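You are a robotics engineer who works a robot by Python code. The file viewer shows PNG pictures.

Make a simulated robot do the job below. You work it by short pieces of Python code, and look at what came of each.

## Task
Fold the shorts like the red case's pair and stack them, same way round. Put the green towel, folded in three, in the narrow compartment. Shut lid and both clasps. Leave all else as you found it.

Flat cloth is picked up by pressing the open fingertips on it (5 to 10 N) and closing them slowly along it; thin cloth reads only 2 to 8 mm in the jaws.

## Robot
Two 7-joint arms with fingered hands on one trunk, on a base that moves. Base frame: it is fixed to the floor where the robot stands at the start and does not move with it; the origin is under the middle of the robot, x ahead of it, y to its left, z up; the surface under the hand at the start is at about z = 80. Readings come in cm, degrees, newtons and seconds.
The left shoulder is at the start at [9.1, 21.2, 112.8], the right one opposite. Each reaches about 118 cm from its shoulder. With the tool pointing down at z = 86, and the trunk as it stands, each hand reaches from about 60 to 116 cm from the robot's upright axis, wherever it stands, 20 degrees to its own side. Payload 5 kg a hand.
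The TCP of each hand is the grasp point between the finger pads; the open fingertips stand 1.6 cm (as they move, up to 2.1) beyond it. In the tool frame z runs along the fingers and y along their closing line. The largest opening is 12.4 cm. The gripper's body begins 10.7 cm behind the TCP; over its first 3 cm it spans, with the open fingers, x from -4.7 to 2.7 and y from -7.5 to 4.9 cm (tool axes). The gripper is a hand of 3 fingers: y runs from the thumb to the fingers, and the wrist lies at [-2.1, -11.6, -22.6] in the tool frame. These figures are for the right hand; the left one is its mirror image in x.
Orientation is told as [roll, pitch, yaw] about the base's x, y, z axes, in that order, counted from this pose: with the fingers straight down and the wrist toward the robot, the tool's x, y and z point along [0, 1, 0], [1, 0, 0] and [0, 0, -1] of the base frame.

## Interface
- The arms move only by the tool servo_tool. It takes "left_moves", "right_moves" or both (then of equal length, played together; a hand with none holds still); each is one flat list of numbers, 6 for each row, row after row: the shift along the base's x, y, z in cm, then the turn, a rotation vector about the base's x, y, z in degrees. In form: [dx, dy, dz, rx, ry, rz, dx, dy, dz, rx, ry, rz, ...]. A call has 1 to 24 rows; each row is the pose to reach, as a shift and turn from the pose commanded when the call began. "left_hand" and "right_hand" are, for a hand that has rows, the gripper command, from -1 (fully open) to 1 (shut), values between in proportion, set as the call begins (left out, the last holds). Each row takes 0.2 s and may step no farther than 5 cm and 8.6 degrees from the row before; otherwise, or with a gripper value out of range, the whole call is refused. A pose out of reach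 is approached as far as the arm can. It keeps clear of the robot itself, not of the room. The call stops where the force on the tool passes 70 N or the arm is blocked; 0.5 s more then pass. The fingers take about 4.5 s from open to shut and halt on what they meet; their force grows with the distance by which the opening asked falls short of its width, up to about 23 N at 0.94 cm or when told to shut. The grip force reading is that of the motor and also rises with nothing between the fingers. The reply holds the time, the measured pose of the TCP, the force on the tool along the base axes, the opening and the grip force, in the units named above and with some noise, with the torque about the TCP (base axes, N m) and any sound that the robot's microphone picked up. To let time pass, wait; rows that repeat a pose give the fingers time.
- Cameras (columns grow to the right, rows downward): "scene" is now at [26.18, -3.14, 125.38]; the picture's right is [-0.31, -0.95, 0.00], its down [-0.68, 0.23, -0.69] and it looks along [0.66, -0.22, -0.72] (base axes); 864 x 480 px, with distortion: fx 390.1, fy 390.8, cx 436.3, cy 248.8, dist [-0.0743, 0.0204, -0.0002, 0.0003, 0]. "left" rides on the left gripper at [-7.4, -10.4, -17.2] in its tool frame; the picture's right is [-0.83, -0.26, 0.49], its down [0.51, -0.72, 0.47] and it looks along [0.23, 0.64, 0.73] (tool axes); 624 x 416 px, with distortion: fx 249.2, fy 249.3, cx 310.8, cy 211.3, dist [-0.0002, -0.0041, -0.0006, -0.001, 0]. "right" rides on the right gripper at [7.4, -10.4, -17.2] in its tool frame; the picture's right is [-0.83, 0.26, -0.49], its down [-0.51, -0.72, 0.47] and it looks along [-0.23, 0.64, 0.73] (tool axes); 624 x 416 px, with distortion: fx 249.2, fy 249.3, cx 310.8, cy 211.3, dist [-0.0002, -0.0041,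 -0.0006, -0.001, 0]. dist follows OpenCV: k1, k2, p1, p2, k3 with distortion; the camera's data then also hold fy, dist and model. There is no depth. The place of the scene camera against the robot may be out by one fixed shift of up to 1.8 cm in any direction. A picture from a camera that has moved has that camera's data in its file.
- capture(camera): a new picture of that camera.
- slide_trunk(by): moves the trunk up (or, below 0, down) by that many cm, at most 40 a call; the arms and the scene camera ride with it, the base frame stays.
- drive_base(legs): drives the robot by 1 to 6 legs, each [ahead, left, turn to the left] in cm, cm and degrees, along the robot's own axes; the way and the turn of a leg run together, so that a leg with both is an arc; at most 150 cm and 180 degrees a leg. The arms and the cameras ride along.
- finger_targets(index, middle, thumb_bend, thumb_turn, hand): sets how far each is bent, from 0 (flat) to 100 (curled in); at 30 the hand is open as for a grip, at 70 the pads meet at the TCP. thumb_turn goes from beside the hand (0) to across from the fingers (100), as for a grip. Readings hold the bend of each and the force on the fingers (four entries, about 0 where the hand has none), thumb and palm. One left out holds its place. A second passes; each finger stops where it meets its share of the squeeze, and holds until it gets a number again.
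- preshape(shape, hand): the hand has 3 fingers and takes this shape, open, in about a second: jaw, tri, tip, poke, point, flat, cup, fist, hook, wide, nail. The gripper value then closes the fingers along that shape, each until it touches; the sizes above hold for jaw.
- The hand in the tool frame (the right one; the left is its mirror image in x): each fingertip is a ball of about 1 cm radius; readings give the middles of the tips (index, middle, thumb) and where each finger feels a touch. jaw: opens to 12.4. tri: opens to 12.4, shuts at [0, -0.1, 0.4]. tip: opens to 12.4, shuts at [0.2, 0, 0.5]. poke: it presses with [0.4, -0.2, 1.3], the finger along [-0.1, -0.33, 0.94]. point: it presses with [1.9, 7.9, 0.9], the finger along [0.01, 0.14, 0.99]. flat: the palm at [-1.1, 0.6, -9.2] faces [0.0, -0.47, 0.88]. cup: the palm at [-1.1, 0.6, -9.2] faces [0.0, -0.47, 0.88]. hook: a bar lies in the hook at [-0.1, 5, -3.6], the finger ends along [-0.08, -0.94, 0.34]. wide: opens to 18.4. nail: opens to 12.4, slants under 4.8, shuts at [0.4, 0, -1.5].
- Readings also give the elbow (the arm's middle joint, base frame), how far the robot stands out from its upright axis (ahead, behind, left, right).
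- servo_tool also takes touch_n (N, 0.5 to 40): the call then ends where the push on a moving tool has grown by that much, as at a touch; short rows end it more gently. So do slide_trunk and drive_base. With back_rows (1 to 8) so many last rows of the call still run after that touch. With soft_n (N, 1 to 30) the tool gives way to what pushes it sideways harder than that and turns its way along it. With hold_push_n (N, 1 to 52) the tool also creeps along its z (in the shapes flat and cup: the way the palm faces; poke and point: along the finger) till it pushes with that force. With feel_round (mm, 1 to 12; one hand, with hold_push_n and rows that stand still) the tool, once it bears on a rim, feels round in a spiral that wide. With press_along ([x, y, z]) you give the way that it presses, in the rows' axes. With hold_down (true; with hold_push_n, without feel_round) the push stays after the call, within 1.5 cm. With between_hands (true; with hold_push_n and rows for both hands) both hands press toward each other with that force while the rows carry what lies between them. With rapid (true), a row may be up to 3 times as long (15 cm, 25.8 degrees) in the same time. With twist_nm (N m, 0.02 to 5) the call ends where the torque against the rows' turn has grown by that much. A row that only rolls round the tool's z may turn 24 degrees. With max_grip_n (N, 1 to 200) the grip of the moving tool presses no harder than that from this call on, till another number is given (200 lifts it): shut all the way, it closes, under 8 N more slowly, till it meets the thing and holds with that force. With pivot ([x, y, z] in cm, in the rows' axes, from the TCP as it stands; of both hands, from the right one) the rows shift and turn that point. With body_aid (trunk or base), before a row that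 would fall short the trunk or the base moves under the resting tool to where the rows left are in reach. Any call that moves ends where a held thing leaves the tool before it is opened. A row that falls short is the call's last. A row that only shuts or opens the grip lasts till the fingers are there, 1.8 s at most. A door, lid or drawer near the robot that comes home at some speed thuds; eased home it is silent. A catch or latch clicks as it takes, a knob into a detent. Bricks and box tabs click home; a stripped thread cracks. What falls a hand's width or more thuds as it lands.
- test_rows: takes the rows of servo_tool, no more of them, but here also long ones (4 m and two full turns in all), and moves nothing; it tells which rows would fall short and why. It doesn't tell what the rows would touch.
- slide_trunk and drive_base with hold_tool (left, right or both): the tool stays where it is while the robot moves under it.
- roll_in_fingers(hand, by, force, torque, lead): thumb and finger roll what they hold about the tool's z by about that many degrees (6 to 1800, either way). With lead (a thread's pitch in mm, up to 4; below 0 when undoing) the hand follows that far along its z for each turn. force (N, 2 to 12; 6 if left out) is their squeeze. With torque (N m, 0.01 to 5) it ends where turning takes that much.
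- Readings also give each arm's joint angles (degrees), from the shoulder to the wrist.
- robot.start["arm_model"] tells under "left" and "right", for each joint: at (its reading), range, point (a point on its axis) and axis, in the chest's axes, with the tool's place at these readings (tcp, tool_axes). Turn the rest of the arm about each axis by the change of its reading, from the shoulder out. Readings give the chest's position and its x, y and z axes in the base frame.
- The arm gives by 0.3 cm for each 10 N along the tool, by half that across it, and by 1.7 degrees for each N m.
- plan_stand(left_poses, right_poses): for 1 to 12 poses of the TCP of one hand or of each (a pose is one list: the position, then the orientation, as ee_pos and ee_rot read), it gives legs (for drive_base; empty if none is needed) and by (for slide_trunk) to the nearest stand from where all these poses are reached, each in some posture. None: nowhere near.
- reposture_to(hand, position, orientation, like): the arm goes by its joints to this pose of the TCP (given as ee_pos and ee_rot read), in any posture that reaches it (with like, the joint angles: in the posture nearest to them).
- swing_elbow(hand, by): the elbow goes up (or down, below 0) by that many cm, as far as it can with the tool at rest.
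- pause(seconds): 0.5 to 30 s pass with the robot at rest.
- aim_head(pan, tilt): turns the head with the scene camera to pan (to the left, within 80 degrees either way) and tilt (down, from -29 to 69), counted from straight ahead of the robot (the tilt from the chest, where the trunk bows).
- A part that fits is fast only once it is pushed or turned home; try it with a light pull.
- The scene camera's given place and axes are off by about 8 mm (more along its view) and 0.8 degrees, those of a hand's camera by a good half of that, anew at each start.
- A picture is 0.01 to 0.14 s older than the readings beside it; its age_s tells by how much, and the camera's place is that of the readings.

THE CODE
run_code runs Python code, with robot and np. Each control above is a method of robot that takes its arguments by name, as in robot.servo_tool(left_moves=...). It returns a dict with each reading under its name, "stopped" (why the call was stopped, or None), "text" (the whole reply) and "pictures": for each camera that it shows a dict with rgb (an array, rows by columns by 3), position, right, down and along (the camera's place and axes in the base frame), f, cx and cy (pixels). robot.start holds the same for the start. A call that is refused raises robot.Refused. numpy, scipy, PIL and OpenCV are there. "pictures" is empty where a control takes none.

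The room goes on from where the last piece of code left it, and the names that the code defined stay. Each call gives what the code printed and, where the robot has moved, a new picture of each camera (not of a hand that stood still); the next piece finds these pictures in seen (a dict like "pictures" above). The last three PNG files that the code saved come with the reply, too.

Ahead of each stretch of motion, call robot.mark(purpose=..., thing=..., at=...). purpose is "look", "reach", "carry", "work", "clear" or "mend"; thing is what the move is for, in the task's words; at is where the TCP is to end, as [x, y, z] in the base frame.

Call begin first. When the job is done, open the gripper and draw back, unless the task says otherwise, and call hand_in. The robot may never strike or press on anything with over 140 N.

Request:
begin()

```text
The code runs in /workdir/runs/start0.
time: 0.0
left_ee_pos: [70.89, 23.09, 96.99]
left_ee_rot: [0.2, -0.2, -0.4]
left_wrist_force: [0.0, 0.0, 0.0]
left_wrist_torque: [0.0, 0.0, 0.0]
left_opening: 12.36
left_gripper_force: 0.0
left_shape: jaw
left_bend: [30.0, 30.0, 30.0, 97.0]
left_finger forces: [0.0, 0.1, 0.1, 0.0, 0.1, 0.0]
left_fingertips: [[-0.88, 7.04, 0.39], [1.56, 7.15, 0.46], [0.0, -7.21, 0.15]]
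left_joint angles: [77.0, 30.4, -15.3, 122.4, 34.6, -115.3, 30.4]
left_elbow: [40.08, 44.61, 84.6]
right_ee_pos: [67.44, -28.23, 98.67]
right_ee_rot: [-0.2, -0.5, 0.2]
right_wrist_force: [0.0, 0.0, 0.0]
right_wrist_torque: [0.0, 0.0, 0.0]
right_opening: 12.38
right_gripper_force: 0.0
right_shape: jaw
right_bend: [30.0, 30.0, 30.0, 97.0]
right_finger forces: [0.0, 0.0, 0.1, 0.0, 0.0, 0.1]
right_fingertips: [[0.89, 7.09, 0.42], [-1.62, 7.19, 0.47], [0.06, -7.17, 0.26]]
right_joint angles: [87.1, 58.3, -33.0, 126.2, -123.0, 96.9, -132.7]
right_elbow: [32.31, -60.79, 99.02]
trunk travel left (down, up): [-31.9, 24.5]
robot x, y, heading: [-0.27, 0.1, 0.1]
stands out: [81.0, 29.0, 54.0, 70.0]
chest position: [7.43, 0.02, 113.9]
chest axes: [[0.8282, 0.0, -0.5605], [0.0, 1.0, 0.0], [0.5605, 0.0, 0.8282]]
head pan, tilt: [-18.3, 46.0]
at 0 s; pictures: scene, right, left
```

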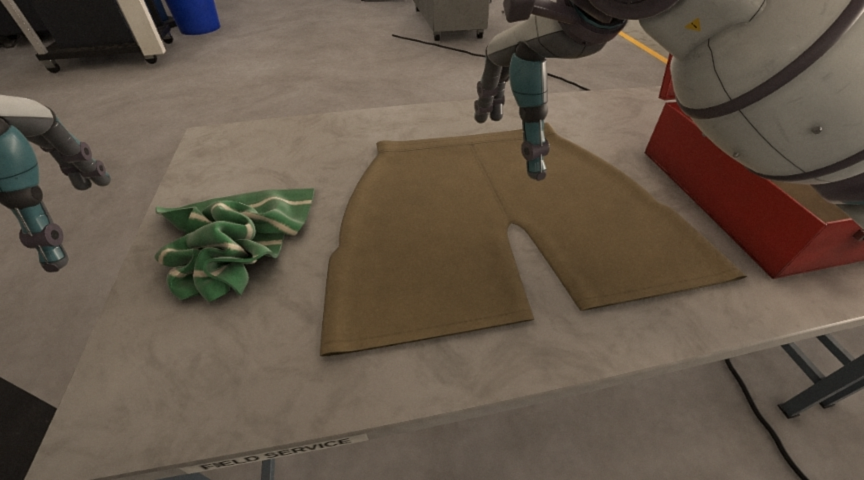

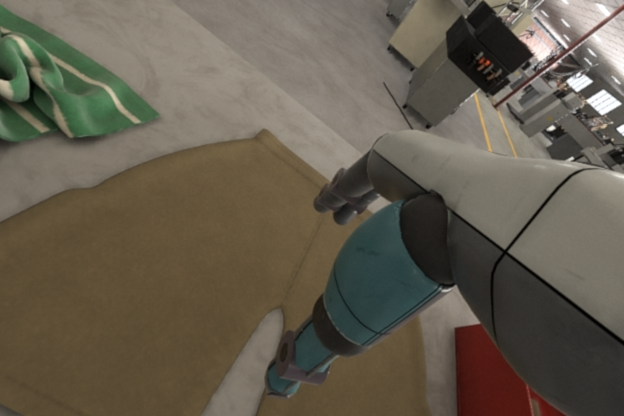

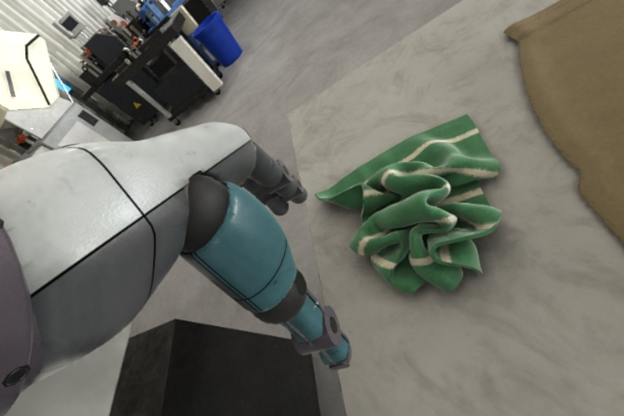

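```python
import numpy as np, cv2, json
from PIL import Image
print(robot.start.keys())
for k,v in robot.start['pictures'].items():
    print(k,{a:(b if a!='rgb' else b.shape) for a,b in v.items()})
print(robot.start['arm_model'])
print([m for m in dir(robot) if not m.startswith('_')])
def cam(p):
    R=np.array([p['right'],p['down'],p['along']],float)
    K=np.array([[p['f'],0,p['cx']],[0,p.get('fy',p['f']),p['cy']],[0,0,1]],float)
    d=np.array(p.get('dist',[0]*5),float)
    return np.array(p['position'],float),R,K,d
def ray(p,uv):
    o,R,K,d=cam(p)
    n=cv2.undistortPointsIter(np.array([[uv]],float),K,d,None,None,(3,100,1e-9))[0,0]
    v=R.T@np.array([n[0],n[1],1]); return o,v/np.linalg.norm(v)
def onz(p,uv,z=80):
    o,v=ray(p,uv); return o+v*(z-o[2])/v[2]
def proj(p,X):
    o,R,K,d=cam(p); X=np.atleast_2d(np.array(X,float))
    Xc=(X-o)@R.T
    return cv2.projectPoints(Xc,np.zeros(3),np.zeros(3),K,d)[0][:,0]
def tri(*obs):
    A=np.zeros((3,3));b=np.zeros(3)
    for p,uv in obs:
        o,v=ray(p,uv);M=np.eye(3)-np.outer(v,v);A+=M;b+=M@o
    X=np.linalg.solve(A,b)
    res=[np.linalg.norm(np.cross(X-ray(p,uv)[0],ray(p,uv)[1])) for p,uv in obs]
    return X.round(2),np.round(res,2)
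def crop(p,x0,y0,x1,y1,s=3,name='crop.png'):
    im=p['rgb'][y0:y1,x0:x1]
    im=cv2.resize(im,None,fx=s,fy=s,interpolation=cv2.INTER_CUBIC)
    Image.fromarray(im).save(name)
def ortho(p,xr=(35,115),yr=(-100,35),z=80,s=8,name='ortho.png',grid=10,gain=1.3):
    xs=np.arange(xr[1],xr[0],-1/s); ys=np.arange(yr[1],yr[0],-1/s)
    Y,X=np.meshgrid(ys,xs)
    P=np.stack([X,Y,np.full_like(X,z)],-1).reshape(-1,3)
    o,R,K,d=cam(p); Xc=(P-o)@R.T
    x=Xc[:,0]/Xc[:,2];y=Xc[:,1]/Xc[:,2];r2=x*x+y*y
    k=1+d[0]*r2+d[1]*r2*r2
    xd=x*k+2*d[2]*x*y+d[3]*(r2+2*x*x); yd=y*k+d[2]*(r2+2*y*y)+2*d[3]*x*y
    u=K[0,0]*xd+K[0,2];v=K[1,1]*yd+K[1,2]
    bad=(Xc[:,2]<=0)|(r2>3);u[bad]=-10
    im=cv2.remap(p['rgb'],u.reshape(X.shape).astype('f4'),v.reshape(X.shape).astype('f4'),cv2.INTER_CUBIC)
    im=np.clip(im*gain,0,255).astype('u1')
    raw=im.copy()
    if grid:
        ov=im.copy()
        for gx in range(int(np.ceil(xr[0]/grid)*grid),int(xr[1])+1,grid):
            r=int(round((xr[1]-gx)*s));cv2.line(ov,(0,r),(im.shape[1],r),(255,255,0),1)
        for gy in range(int(np.ceil(yr[0]/grid)*grid),int(yr[1])+1,grid):
            c=int(round((yr[1]-gy)*s));cv2.line(ov,(c,0),(c,im.shape[0]),(255,255,0),1)
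        im=cv2.addWeighted(im,0.7,ov,0.3,0)
        for gx in range(int(np.ceil(xr[0]/grid)*grid),int(xr[1])+1,grid):
            r=int(round((xr[1]-gx)*s));cv2.putText(im,str(gx),(2,r-2),0,0.4,(255,255,255),1)
        for gy in range(int(np.ceil(yr[0]/grid)*grid),int(yr[1])+1,grid):
            c=int(round((yr[1]-gy)*s));cv2.putText(im,str(gy),(c+2,12),0,0.4,(255,255,255),1)
    if name: Image.fromarray(im).save(name)
    return raw
S0=robot.start['pictures']
ortho(S0['scene'])
print(tri((S0['scene'],(314,189)),(S0['left'],(468,114)),(S0['right'],(159,118))))
print(tri((S0['scene'],(377,142)),(S0['left'],(505,31)),(S0['right'],(265,129))))
print(tri((S0['scene'],(156,210)),(S0['left'],(315,195))))
print(tri((S0['scene'],(187,128)),(S0['left'],(288,112))))
print(tri((S0['scene'],(513,224)),(S0['right'],(279,308))))
print(tri((S0['scene'],(666,104)),(S0['right'],(455,327))))
crop(S0['scene'],600,40,864,300,4)
```

```text
dict_keys(['stopped', 'text', 'time', 'left_ee_pos', 'left_ee_rot', 'left_wrist_force', 'left_wrist_torque', 'left_opening', 'left_gripper_force', 'left_shape', 'left_bend', 'left_finger forces', 'left_fingertips', 'left_joint angles', 'left_elbow', 'right_ee_pos', 'right_ee_rot', 'right_wrist_force', 'right_wrist_torque', 'right_opening', 'right_gripper_force', 'right_shape', 'right_bend', 'right_finger forces', 'right_fingertips', 'right_joint angles', 'right_elbow', 'trunk travel left (down, up)', 'robot x, y, heading', 'stands out', 'chest position', 'chest axes', 'head pan, tilt', 'pictures', 'arm_model'])
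scene {'position': array([ 26.18,  -3.14, 125.38]), 'right': array([-0.3133, -0.9496,  0.    ]), 'down': array([-0.6832,  0.2254, -0.6946]), 'along': array([ 0.6596, -0.2176, -0.7194]), 'f': 390.1, 'cx': 436.3, 'cy': 248.8, 'fy': 390.8, 'dist': array([-0.0743,  0.0204, -0.0002,  0.0003,  0.    ]), 'model': 'radial', 'age_s': 0.105, 'rgb': (480, 864, 3)}
right {'position': array([ 56.78, -20.85, 115.67]), 'right': array([ 0.2603, -0.8269,  0.4984]), 'down': array([-0.7155, -0.5118, -0.4754]), 'along': array([ 0.6482, -0.2328, -0.7249]), 'f': 249.2, 'cx': 310.8, 'cy': 211.3, 'fy': 249.3, 'dist': array([-0.0002, -0.0041, -0.0006, -0.001 ,  0.    ]), 'model': 'radial', 'age_s': 0.129, 'rgb': (416, 624, 3)}
left {'position': array([ 60.41,  15.77, 114.22]), 'right': array([-0.2654, -0.8267, -0.496 ]), 'down': array([-0.7159,  0.5136, -0.4729]), 'along': array([ 0.6457,  0.2297, -0.7282]), 'f': 249.2, 'cx': 310.8, 'cy': 211.3, 'fy': 249.3, 'dist': array([-0.0002, -0.0041, -0.0006, -0.001 ,  0.    ]), 'model': 'radial', 'age_s': 0.128, 'rgb': (416, 624, 3)}
{'left': {'at': [76.96, 30.39, -15.25, 122.37, 34.59, -115.31, 30.35], 'range': [[-66.0, 170.0], [-23.0, 147.0], [-147.0, 147.0], [2.0, 144.0], [-164.0, 164.0], [-115.0, 115.0], [-172.0, 172.0]], 'point': [[2.0, 12.79, 0.0], [2.0, 21.17, 0.0], [14.06, 28.43, -2.79], [43.45, 44.56, -6.04], [44.45, 39.12, 7.45], [39.75, 25.23, 33.66], [44.96, 25.22, 31.89]], 'axis': [[0.0, -1.0, 0.0], [0.2256, 0.0, 0.9742], [-0.8404, -0.5059, 0.1946], [0.4161, -0.8322, -0.3664], [0.1566, 0.4625, -0.8727], [-0.1659, -0.8587, -0.4849], [-0.9471, 0.0018, 0.3209]], 'slides': [False, False, False, False, False, False, False], 'tcp': [62.01, 23.09, 21.53], 'tool_axes': [[0.0044, 1.0, 0.0073], [0.8263, -0.0077, 0.5632], [0.5633, 0.0035, -0.8263]]}, 'right':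 {'at': [87.07, 58.28, -33.01, 126.15, -123.01, 96.92, -132.69], 'range': [[-66.0, 170.0], [-23.0, 147.0], [-147.0, 147.0], [2.0, 144.0], [-164.0, 164.0], [-115.0, 115.0], [-172.0, 172.0]], 'point': [[2.0, -12.8, 0.0], [2.0, -21.17, 0.0], [9.54, -33.38, -0.39], [28.94, -60.84, 1.64], [32.92, -52.34, 12.79], [35.88, -30.33, 33.0], [41.1, -30.33, 31.26]], 'axis': [[0.0, -1.0, 0.0], [-0.0511, 0.0, -0.9987], [0.5251, -0.8506, -0.0269], [-0.6845, -0.441, 0.5805], [0.0985, 0.7331, 0.673], [-0.2328, 0.6745, -0.7006], [0.9486, -0.0014, -0.3165]], 'slides': [False, False, False, False, False, False, False], 'tcp': [58.21, -28.25, 20.98], 'tool_axes': [[-0.0002, 1.0, -0.005], [0.8236, 0.003, 0.5671], [0.5671, -0.004, -0.8236]]}}
['Refused', 'start']
(array([87.49, -1.41, 82.21]), array([1.68, 1.24, 1.18]))
(array([ 98.71, -15.47,  82.83]), array([1.47, 0.65, 1.01]))
(array([84.93, 23.69, 87.29]), array([1.71, 1.71]))
(array([103.19,  20.55,  91.07]), array([0.9, 0.9]))
(array([ 69.58, -32.32,  79.48]), array([0.69, 0.69]))
(array([ 71.02, -54.03,  96.15]), array([3.01, 3.01]))
at 0 s; pictures: ortho.png, crop.png
```

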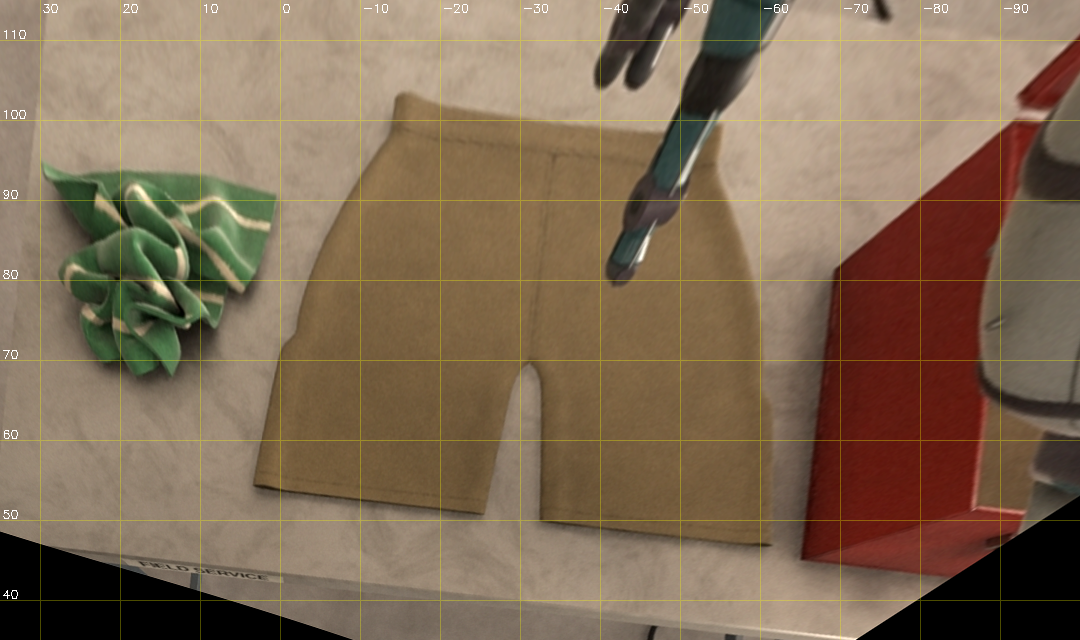

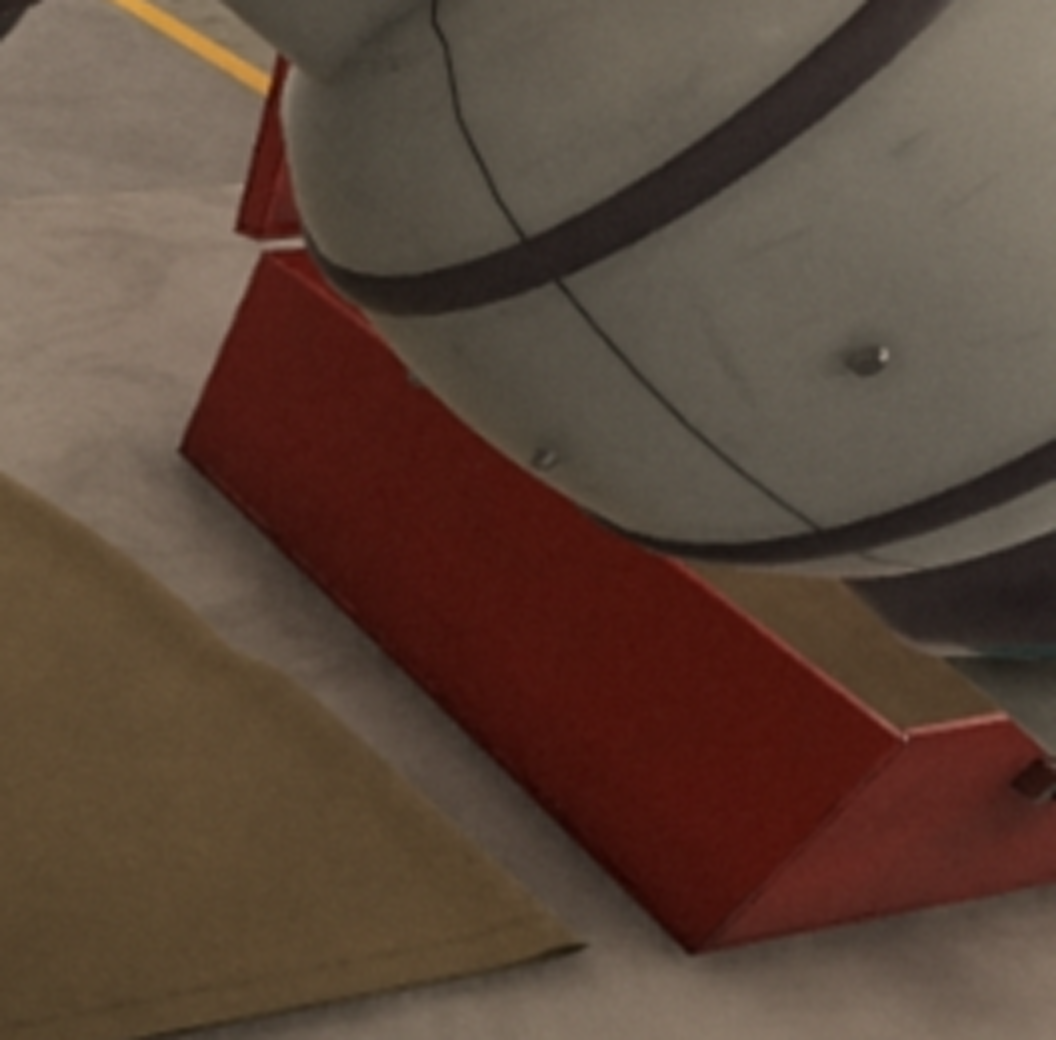

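```python
robot.mark(purpose="look",thing="red case",at=[67.4,-28.2,98.7])
r=robot.aim_head(pan=-58,tilt=36)
print(r['text'])
```

```text
time: 1.5
left_ee_pos: [70.88, 23.09, 96.99]
left_ee_rot: [0.2, -0.2, -0.4]
left_wrist_force: [-0.1, -0.1, 0.1]
left_wrist_torque: [0.01, -0.02, 0.01]
left_opening: 12.36
left_gripper_force: 0.0
left_shape: jaw
left_bend: [30.0, 30.0, 30.0, 97.0]
left_finger forces: [0.1, 0.0, 0.0, 0.0, 0.0, 0.0]
left_fingertips: [[-0.88, 7.04, 0.39], [1.56, 7.15, 0.46], [0.0, -7.21, 0.15]]
left_joint angles: [77.0, 30.4, -15.3, 122.4, 34.6, -115.3, 30.4]
left_elbow: [40.08, 44.61, 84.6]
right_ee_pos: [67.44, -28.23, 98.67]
right_ee_rot: [-0.2, -0.5, 0.2]
right_wrist_force: [-0.1, 0.0, 0.0]
right_wrist_torque: [0.01, -0.02, 0.0]
right_opening: 12.38
right_gripper_force: 0.0
right_shape: jaw
right_bend: [30.0, 30.0, 30.0, 97.0]
right_finger forces: [0.0, 0.1, 0.0, 0.1, 0.0, 0.2]
right_fingertips: [[0.89, 7.09, 0.42], [-1.62, 7.19, 0.47], [0.06, -7.17, 0.26]]
right_joint angles: [87.1, 58.3, -33.0, 126.2, -123.0, 96.9, -132.7]
right_elbow: [32.31, -60.79, 99.02]
trunk travel left (down, up): [-31.9, 24.5]
robot x, y, heading: [-0.27, 0.1, 0.1]
stands out: [81.0, 29.0, 54.0, 70.0]
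chest position: [7.43, 0.02, 113.9]
chest axes: [[0.8282, 0.0, -0.5605], [0.0, 1.0, 0.0], [0.5605, 0.0, 0.8282]]
head pan, tilt: [-58.1, 36.1]
at 1 s; pictures: scene
```

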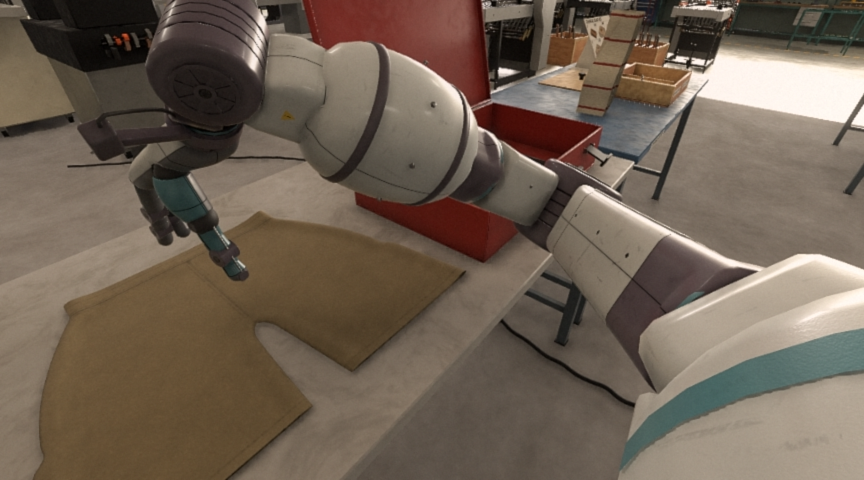

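```python
def brief(r,h=None):
    out=[f"t={r['time']} stopped={r['stopped']}"]
    for s in (['left','right'] if h is None else [h]):
        out.append(f"{s}: pos {r[s+'_ee_pos']} rot {r[s+'_ee_rot']} F {r[s+'_wrist_force']} open {r[s+'_opening']} grip {r[s+'_gripper_force']} ff {r[s+'_finger forces']}\n   q {r[s+'_joint angles']} elbow {r[s+'_elbow']}")
    out.append(f"base {r['robot x, y, heading']} chest {r['chest position']} {r['chest axes'][0]} trunk {r['trunk travel left (down, up)']} head {r['head pan, tilt']} out {r['stands out']}")
    print('\n'.join(out))
S1=robot.capture(camera='scene')['pictures']['scene']
robot.mark(purpose="look",thing="red case's pair",at=[55,-90,113])
r=robot.slide_trunk(by=15)
brief(r)
p=robot.capture(camera='scene')['pictures']['scene']
print(p['position'],p['along'])
```

```text
t=2.6 stopped=the arm was blocked (no touch is felt); the commanded pose is now the measured one
left: pos [70.76, 22.99, 99.96] rot [0.2, -0.3, -0.5] F [-0.4, 0.2, 0.3] open 12.38 grip 0.1 ff [0.0, 0.0, 0.0, 0.0, 0.1, 0.1]
   q [76.8, 30.4, -15.5, 121.9, 34.9, -115.5, 30.5] elbow [40.21, 44.49, 87.3]
right: pos [67.42, -28.28, 101.71] rot [-0.1, -0.8, 0.2] F [-0.1, 0.2, -0.5] open 12.38 grip 0.1 ff [0.0, 0.0, 0.0, 0.1, 0.0, 0.1]
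   q [89.2, 59.7, -36.3, 125.6, -121.6, 95.2, -131.7] elbow [31.91, -61.4, 103.0]
base [-0.26, 0.1, 0.1] chest [7.05, -0.03, 116.12] [0.8395, 0.0001, -0.5433] trunk [-34.3, 22.0] head [-58.1, 36.1] out [80.0, 29.0, 54.0, 71.0]
[ 21.91  -9.41 129.62] [ 0.4274 -0.6856 -0.5893]
at 3 s; pictures: scene, right, left
```

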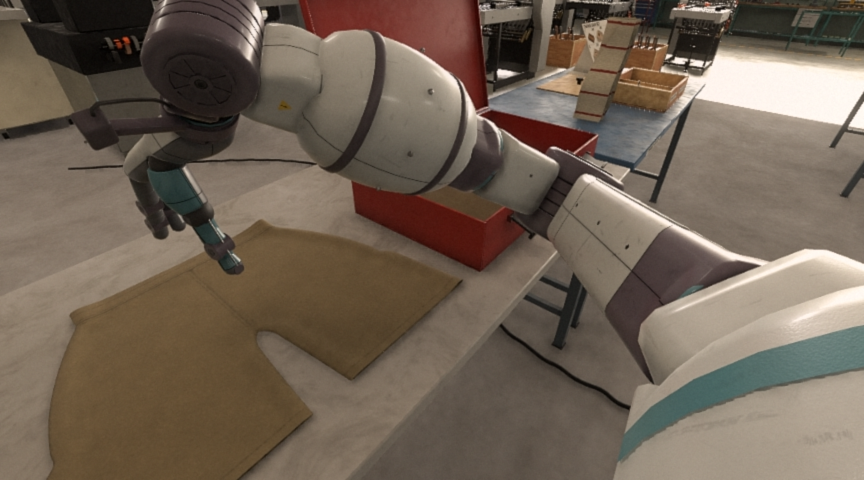

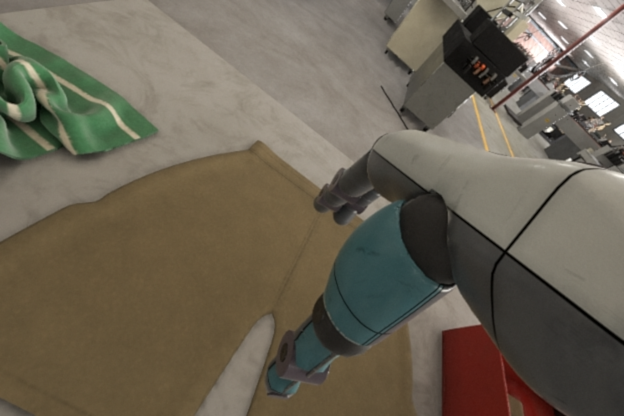

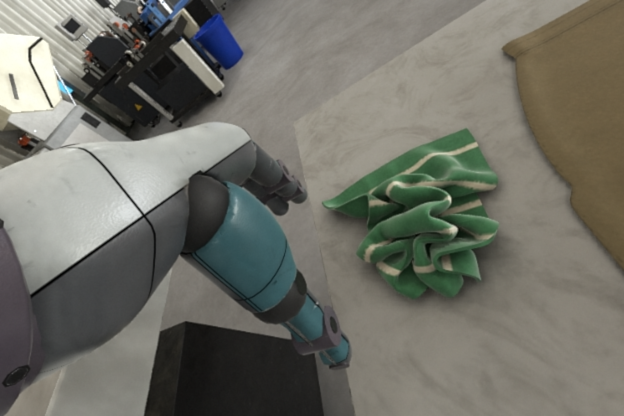

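```python
print(r['text'][:400])
from scipy.spatial.transform import Rotation as Rot
AM=robot.start['arm_model']
R0=np.array([[0,1,0],[1,0,0],[0,0,-1]],float).T
def rpy2R(rpy): return Rot.from_euler('xyz',rpy,degrees=True).as_matrix()@R0
def R2rpy(R): return Rot.from_matrix(R@R0.T).as_euler('xyz',degrees=True)
def fk(h,q,st,full=False):
    m=AM[h]; R=np.eye(3);t=np.zeros(3);pts=[]
    for i in range(7):
        a=np.array(m['axis'][i]);p=np.array(m['point'][i])
        pts.append(R@p+t)
        Ri=Rot.from_rotvec(a/np.linalg.norm(a)*np.radians(q[i]-m['at'][i])).as_matrix()
        t=R@(p-Ri@p)+t;R=R@Ri
    C=np.array(st['chest axes']).T;c=np.array(st['chest position'])
    P=C@(R@np.array(m['tcp'])+t)+c;T=C@R@np.array(m['tool_axes']).T
    if full: return P,T,np.array([C@x+c for x in pts])
    return P,T
for h in ['left','right']:
    P,T,pts=fk(h,r[h+'_joint angles'],r,True);print(P.round(1),R2rpy(T).round(1));print(pts.round(1))
print(robot.test_rows(left_moves=[0,0,12,0,0,0])['text'])
print(robot.test_rows(right_moves=[0,0,12,0,0,0])['text'])
print(robot.plan_stand(left_poses=[[52,-10,81,0,0,0],[100,-20,81,0,0,0]],right_poses=[[48,-58,81,0,0,0],[98,-52,81,0,0,0]]))
```

```text
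time: 2.6
left_ee_pos: [70.76, 22.99, 99.96]
left_ee_rot: [0.2, -0.3, -0.5]
left_wrist_force: [-0.4, 0.2, 0.3]
left_wrist_torque: [-0.02, -0.05, -0.01]
left_opening: 12.38
left_gripper_force: 0.1
left_shape: jaw
left_bend: [30.0, 30.0, 30.0, 97.0]
left_finger forces: [0.0, 0.0, 0.0, 0.0, 0.1, 0.1]
left_fingertips: [[-0.88, 7.04, 0.39], [1.58, 7.18, 0.49], [0.0, -7.21, 0.15]]
left_joint angles: [76
[ 70.8  23.  100. ] [ 0.2 -0.4 -0.4]
[[  8.7  12.8 115. ]
 [  8.7  21.1 115. ]
 [ 17.3  28.4 106.1]
 [ 40.2  44.5  87.4]
 [ 48.5  39.1  98. ]
 [ 59.1  25.2 122.4]
 [ 62.4  25.2 118.1]]
[ 67.4 -28.2 101.7] [-0.  -0.8  0.2]
[[  8.7 -12.8 115. ]
 [  8.7 -21.2 115. ]
 [ 14.8 -33.6 111. ]
 [ 31.9 -61.4 103. ]
 [ 41.6 -52.8 109.8]
 [ 55.5 -30.4 124.1]
 [ 58.9 -30.4 119.8]]
every row is in reach
left fingertips at the last pose, as now bent (base frame): [[77.9, 22.0, 111.5], [78.0, 24.5, 111.4], [63.6, 23.1, 111.7]]
every row is in reach
right fingertips at the last pose, as now bent (base frame): [[74.5, -27.4, 113.4], [74.6, -29.9, 113.3], [60.2, -28.3, 113.4]]
{'stopped': None, 'text': 'legs: [[15.0, 0.0, 0.0]]\nby: 0.0', 'legs': [[15.0, 0.0, 0.0]], 'by': 0.0, 'pictures': {}}
at 3 s; pictures: scene
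```

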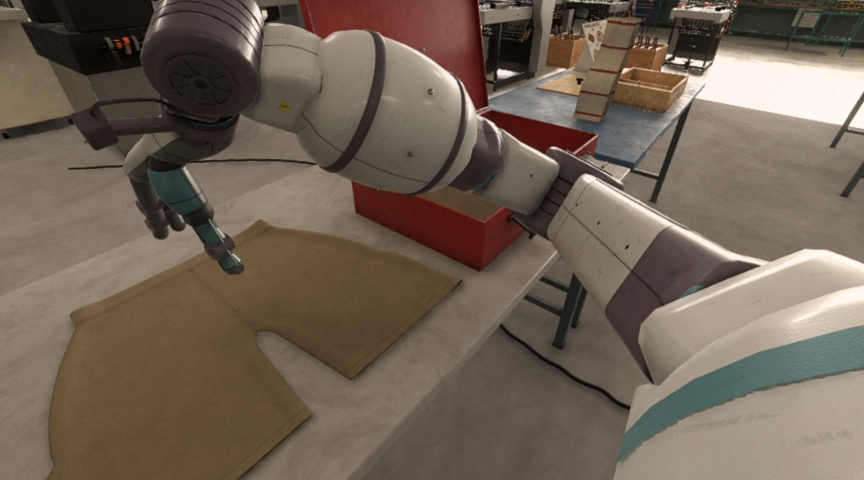

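```python
robot.mark(purpose="look",thing="red case's pair",at=[70.8,23,112])
r=robot.swing_elbow(hand='left',by=14)
brief(r,'left')
r=robot.slide_trunk(by=13)
brief(r)
```

```text
t=3.5 stopped=stopped (left hand): the arm was blocked (forearm on something outside); the commanded pose is now the measured one
left: pos [70.66, 22.52, 99.43] rot [0.4, 0.1, -0.7] F [-0.2, 0.3, -0.1] open 12.38 grip 0.0 ff [0.0, 0.1, 0.0, 0.0, 0.0, 0.0]
   q [76.8, 31.0, -16.7, 122.0, 35.5, -115.0, 31.4] elbow [40.0, 44.89, 87.48]
base [-0.26, 0.11, 0.1] chest [7.07, -0.11, 116.11] [0.8394, 0.0007, -0.5435] trunk [-34.2, 22.1] head [-58.1, 36.1] out [80.0, 29.0, 54.0, 71.0]
t=4.4 stopped=the arm was blocked (left forearm on something outside, ahead, 1.00 m up); the commanded pose is now the measured one
left: pos [70.48, 22.17, 100.07] rot [0.3, 0.4, -1.0] F [-0.1, 0.2, 0.6] open 12.38 grip 0.0 ff [0.0, 0.0, 0.0, 0.1, 0.0, 0.0]
   q [76.6, 30.5, -16.8, 121.9, 35.6, -115.4, 31.4] elbow [40.09, 44.59, 88.1]
right: pos [67.41, -28.29, 102.75] rot [0.0, -0.9, 0.2] F [-0.1, -0.7, -0.7] open 12.38 grip 0.0 ff [0.0, 0.0, 0.1, 0.1, 0.0, 0.0]
   q [90.3, 60.1, -37.7, 125.4, -121.0, 94.8, -131.3] elbow [31.89, -61.49, 104.42]
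base [-0.26, 0.12, 0.1] chest [6.93, -0.11, 116.76] [0.8428, 0.0007, -0.5382] trunk [-35.0, 21.3] head [-58.1, 36.1] out [80.0, 28.0, 54.0, 71.0]
at 4 s; hardest press of base, trunk or arm so far: 84 N; pictures: scene, right, left
```

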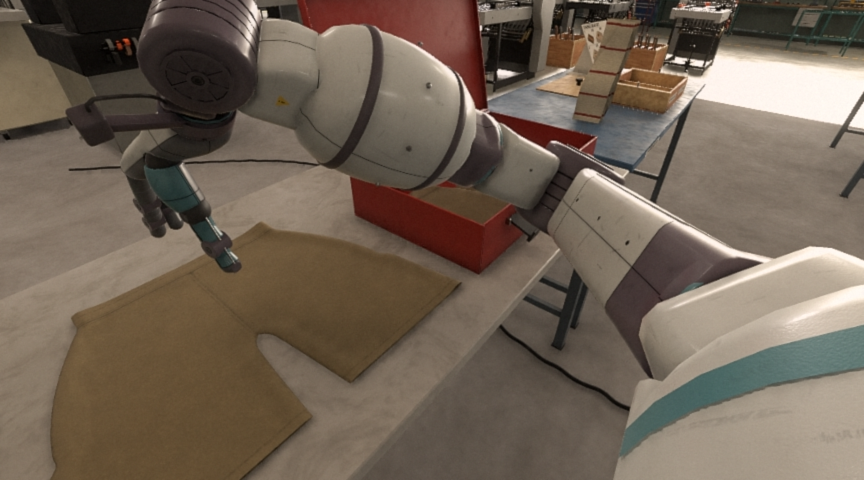

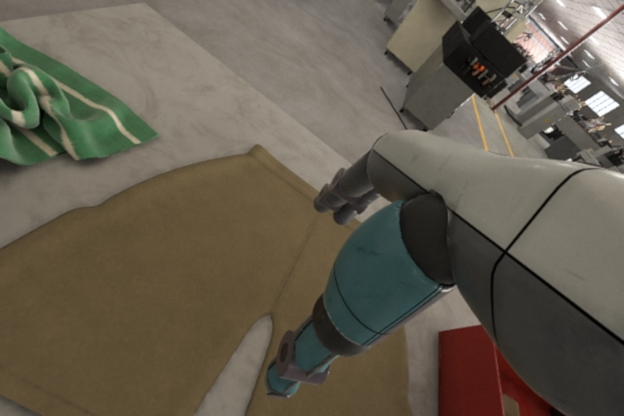

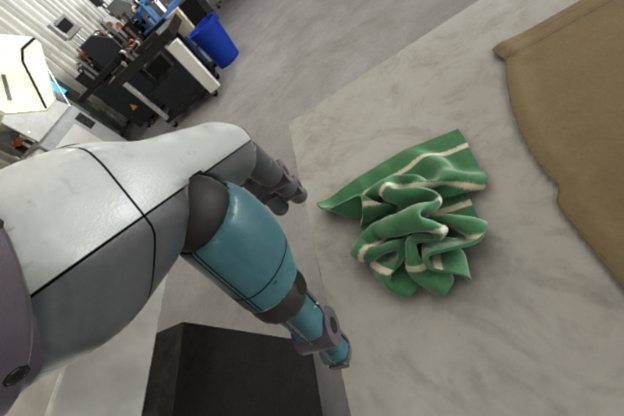

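```python
robot.mark(purpose="mend",thing="obstacle beside the left forearm",at=[70.5,22.2,100])
r=robot.aim_head(pan=55,tilt=38)
brief(r)
SL=robot.capture(camera='scene')['pictures']['scene']
crop(SL,0,0,864,480,2)
print(fk('left',r['left_joint angles'],r,True)[2].round(1))
print(proj(SL,fk('left',r['left_joint angles'],r,True)[2]))
```

```text
t=6.7 stopped=None
left: pos [70.5, 22.19, 100.05] rot [0.3, 0.4, -1.0] F [-0.5, 0.4, 0.4] open 12.38 grip 0.0 ff [0.0, 0.0, 0.0, 0.0, 0.0, 0.0]
   q [76.6, 30.6, -16.7, 121.8, 35.6, -115.4, 31.3] elbow [40.09, 44.59, 88.1]
right: pos [67.4, -28.33, 102.74] rot [0.0, -0.8, 0.2] F [-0.1, -0.6, -0.5] open 12.38 grip 0.2 ff [0.0, 0.0, 0.1, 0.0, 0.1, 0.0]
   q [90.4, 60.1, -37.7, 125.4, -121.0, 94.8, -131.4] elbow [31.9, -61.62, 104.41]
base [-0.27, 0.1, 0.1] chest [6.91, -0.13, 116.75] [0.8428, 0.0006, -0.5382] trunk [-35.0, 21.3] head [54.9, 38.0] out [80.0, 28.0, 54.0, 71.0]
[[  8.6  12.7 115.7]
 [  8.6  21.  115.7]
 [ 17.2  28.4 106.8]
 [ 40.1  44.5  88.1]
 [ 48.4  38.8  98.7]
 [ 59.1  24.5 122.7]
 [ 62.4  24.4 118.3]]
[[-3605.62916206  4522.85059252]
 [ -241.74135031   617.27289139]
 [  202.38898834   403.58843267]
 [  396.09392789   307.77420985]
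 [  468.8099824    250.63855376]
 [  690.01916466    65.78426621]
 [  689.94999      111.31048135]]
at 7 s; hardest press of base, trunk or arm so far: 84 N; pictures: scene, crop.png
```

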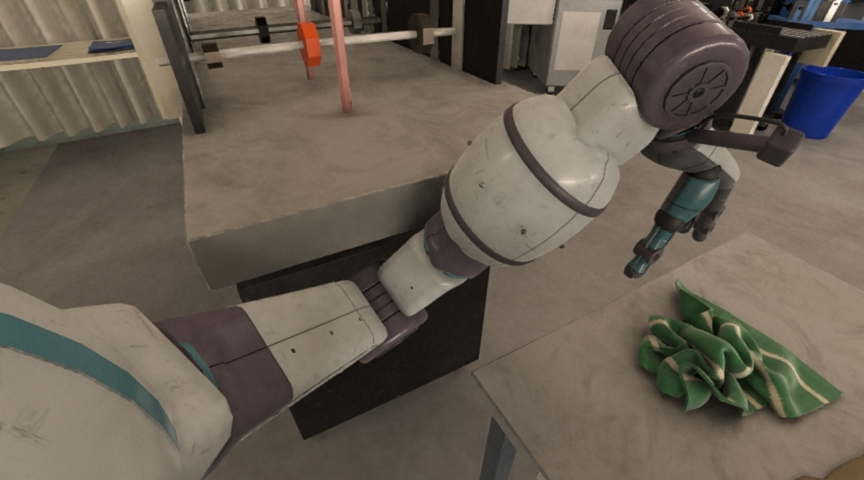

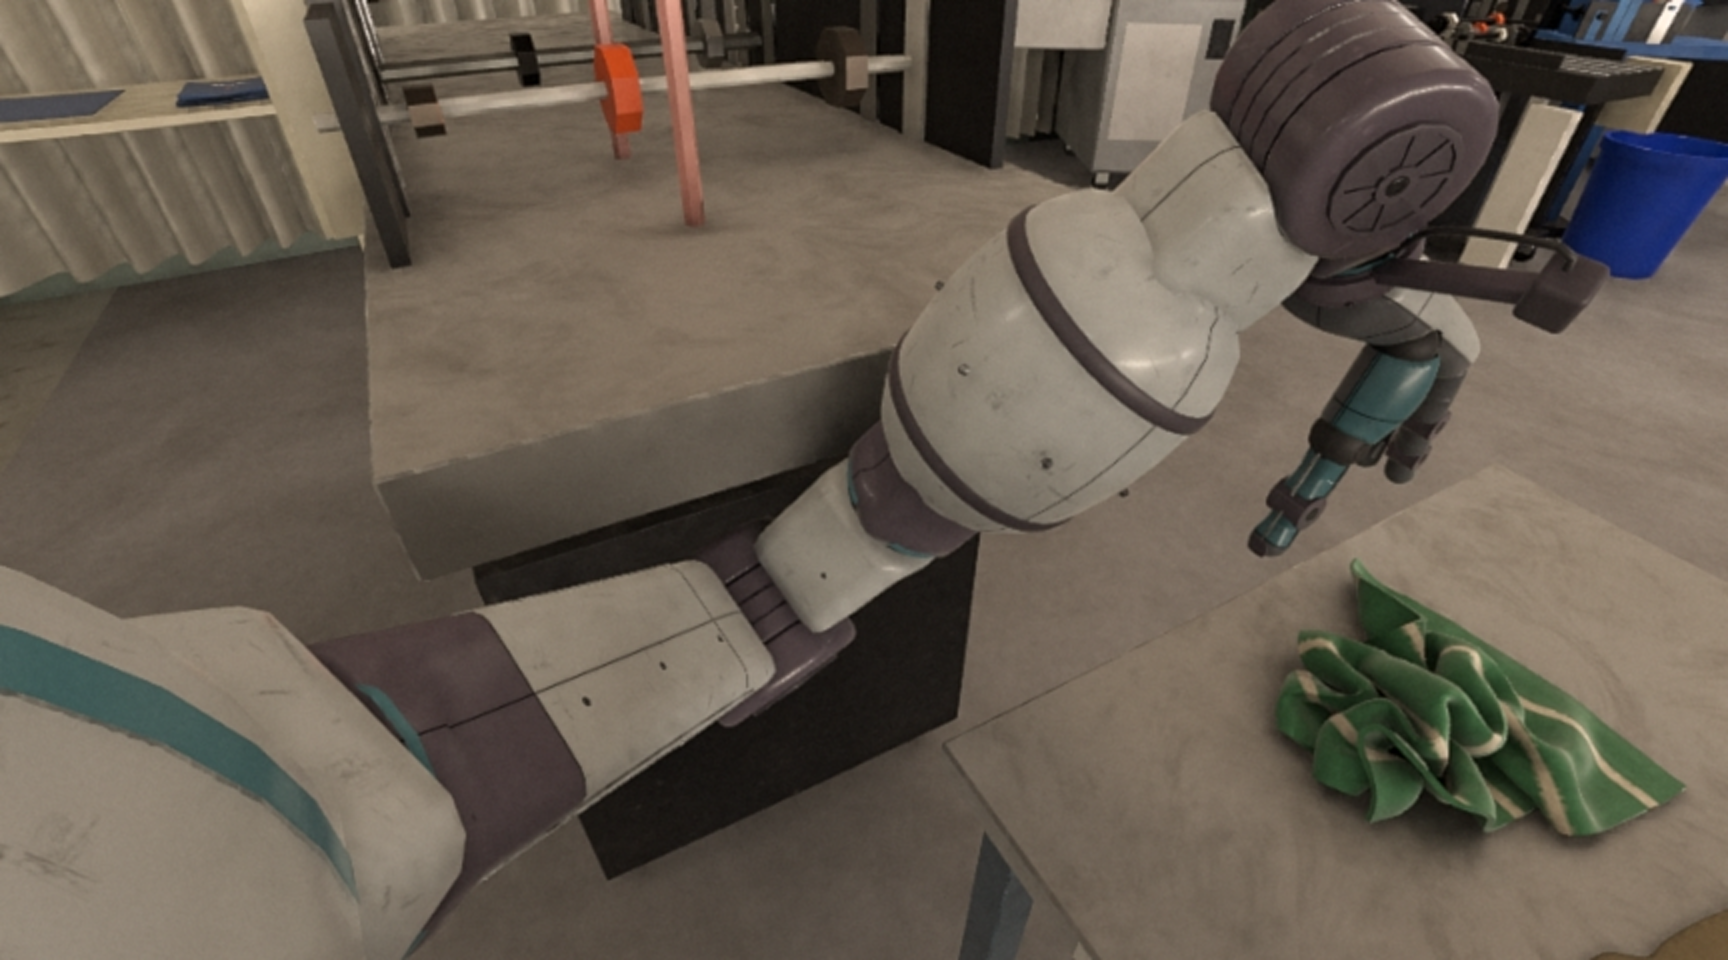

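```python
print(SL['position'])
for z in (96,100,104):
    print(z,[onz(SL,uv,z).round(1) for uv in [(212,290),(425,229)]])
for z in (104,108,112):
    print(z,[onz(SL,uv,z).round(1) for uv in [(188,242),(445,175),(181,120)]])
print('table',[onz(SL,uv,80).round(1) for uv in [(472,372),(548,478),(746,233),(863,300)]])
print('pedestal',[onz(SL,uv,0).round(1) for uv in [(304,440),(478,358)]])
print('table S1',[onz(S1,uv,80).round(1) for uv in [(340,478),(552,255),(634,162)]])
print('table S0',[onz(S0['scene'],uv,80).round(1) for uv in [(187,128),(660,86),(25,478),(120,478),(863,318)]])
print('case',[onz(S1,uv,80).round(1) for uv in [(485,262),(357,204)]],[onz(S1,uv,91.5).round(1) for uv in [(601,128),(492,103)]])
```

```text
[ 22.15   8.75 129.95]
96 [array([18.9, 53.8, 96. ]), array([48.5, 49.3, 96. ])]
100 [array([ 19.2,  48.5, 100. ]), array([ 45.4,  44.6, 100. ])]
104 [array([ 19.6,  43.2, 104. ]), array([ 42.3,  39.8, 104. ])]
104 [array([ 18.8,  53.3, 104. ]), array([ 52.1,  49.3, 104. ]), array([ 23.5,  99.6, 104. ])]
108 [array([ 19.3,  46.4, 108. ]), array([ 47.5,  43. , 108. ]), array([ 23.3,  85.6, 108. ])]
112 [array([ 19.8,  39.6, 112. ]), array([ 42.9,  36.8, 112. ]), array([ 23.1,  71.6, 112. ])]
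table [array([46.1, 33.7, 80. ]), array([44.1, 16.6, 80. ]), array([120.3,  25.1,  80. ]), array([115.6,   2.2,  80. ])]
pedestal [array([20.9, 85. ,  0. ]), array([90.7, 77.4,  0. ])]
table S1 [array([ 42.4, -20.3,  80. ]), array([ 35.8, -74.9,  80. ]), array([  29.3, -134.2,   80. ])]
table S0 [array([125.3,  27.8,  80. ]), array([109.2, -98. ,  80. ]), array([49.1, 36.1, 80. ]), array([46., 26., 80.]), array([ 35. , -71.6,  80. ])]
case [array([ 46.3, -65.7,  80. ]), array([ 83.1, -69.8,  80. ])] [array([  39.6, -123.7,   91.5]), array([  75.6, -128.8,   91.5])]
at 7 s; hardest press of base, trunk or arm so far: 84 N; pictures: none, as the robot has not moved
```

```python
robot.mark(purpose="look",thing="red case's pair",at=[48,-99,103])
r=robot.drive_base(legs=[[-8,-60,-10]])
brief(r); print(r['text'][-200:])
if r['stopped'] is None:
    r=robot.aim_head(pan=-12,tilt=42)
```

```text
t=12.6 stopped=None
left: pos [60.09, -48.82, 100.06] rot [0.2, 0.4, -11.1] F [-0.3, 1.0, 0.3] open 12.38 grip 0.1 ff [0.0, 0.0, 0.0, 0.0, 0.1, 0.0]
   q [76.6, 30.6, -16.7, 121.8, 35.6, -115.3, 31.3] elbow [34.02, -21.59, 88.11]
right: pos [48.15, -98.07, 102.77] rot [-0.1, -0.8, -9.9] F [-0.3, 0.2, -0.4] open 12.38 grip 0.0 ff [0.1, 0.0, 0.0, 0.0, 0.0, 0.1]
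   q [90.4, 60.1, -37.7, 125.4, -121.0, 94.8, -131.4] elbow [7.29, -124.7, 104.4]
base [-13.21, -58.75, -10.1] chest [-6.46, -59.69, 116.76] [0.8295, -0.1482, -0.5385] trunk [-35.0, 21.4] head [54.9, 38.0] out [80.0, 28.0, 54.0, 71.0]
.69, 116.76]
chest axes: [[0.8295, -0.1482, -0.5385], [0.1755, 0.9845, -0.0006], [0.5303, -0.094, 0.8426]]
head pan, tilt: [54.9, 38.0]
hardest press of base, trunk or arm so far: 84 N
stops so far: 3
at 14 s; hardest press of base, trunk or arm so far: 84 N; pictures: scene, right, left
```

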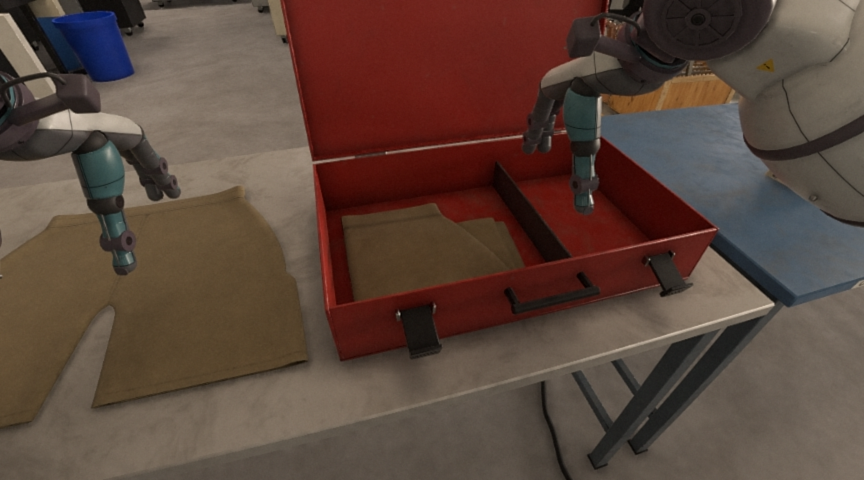

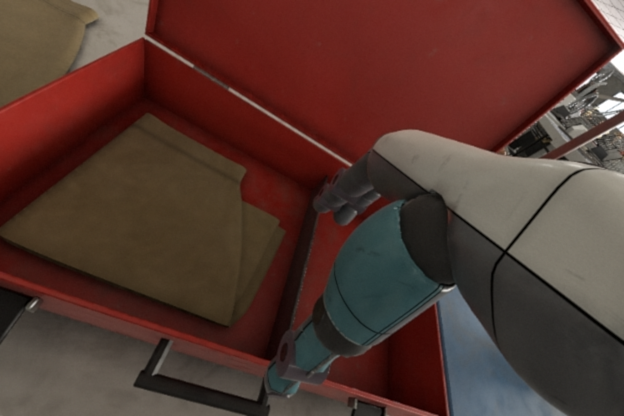

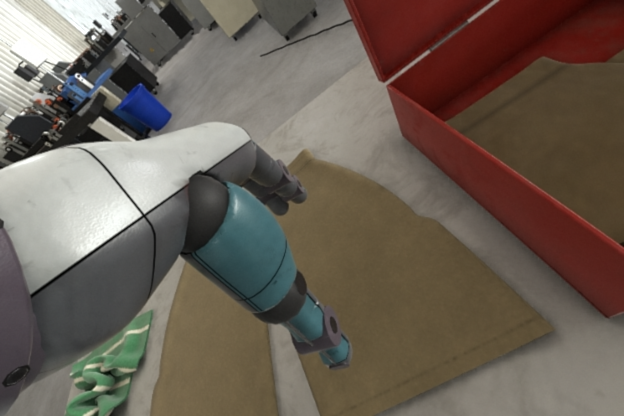

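```python
S2=dict(seen)
def enh(im,lo=0,hi=140):
    return np.clip((im.astype(float)-lo)*255/(hi-lo),0,255).astype('u1')
a=ortho(S2['right'],xr=(35,85),yr=(-115,-60),z=82,s=18,name='o1.png',grid=10,gain=2.2)
im=S2['right']['rgb'][90:350,0:320]
Image.fromarray(enh(cv2.resize(im,None,fx=4,fy=4,interpolation=cv2.INTER_CUBIC),10,120)).save('c1.png')
im=S2['scene']['rgb'][170:320,320:580]
Image.fromarray(enh(cv2.resize(im,None,fx=5,fy=5,interpolation=cv2.INTER_CUBIC),10,120)).save('c2.png')
```

```text
at 14 s; hardest press of base, trunk or arm so far: 84 N; pictures: o1.png, c1.png, c2.png
```

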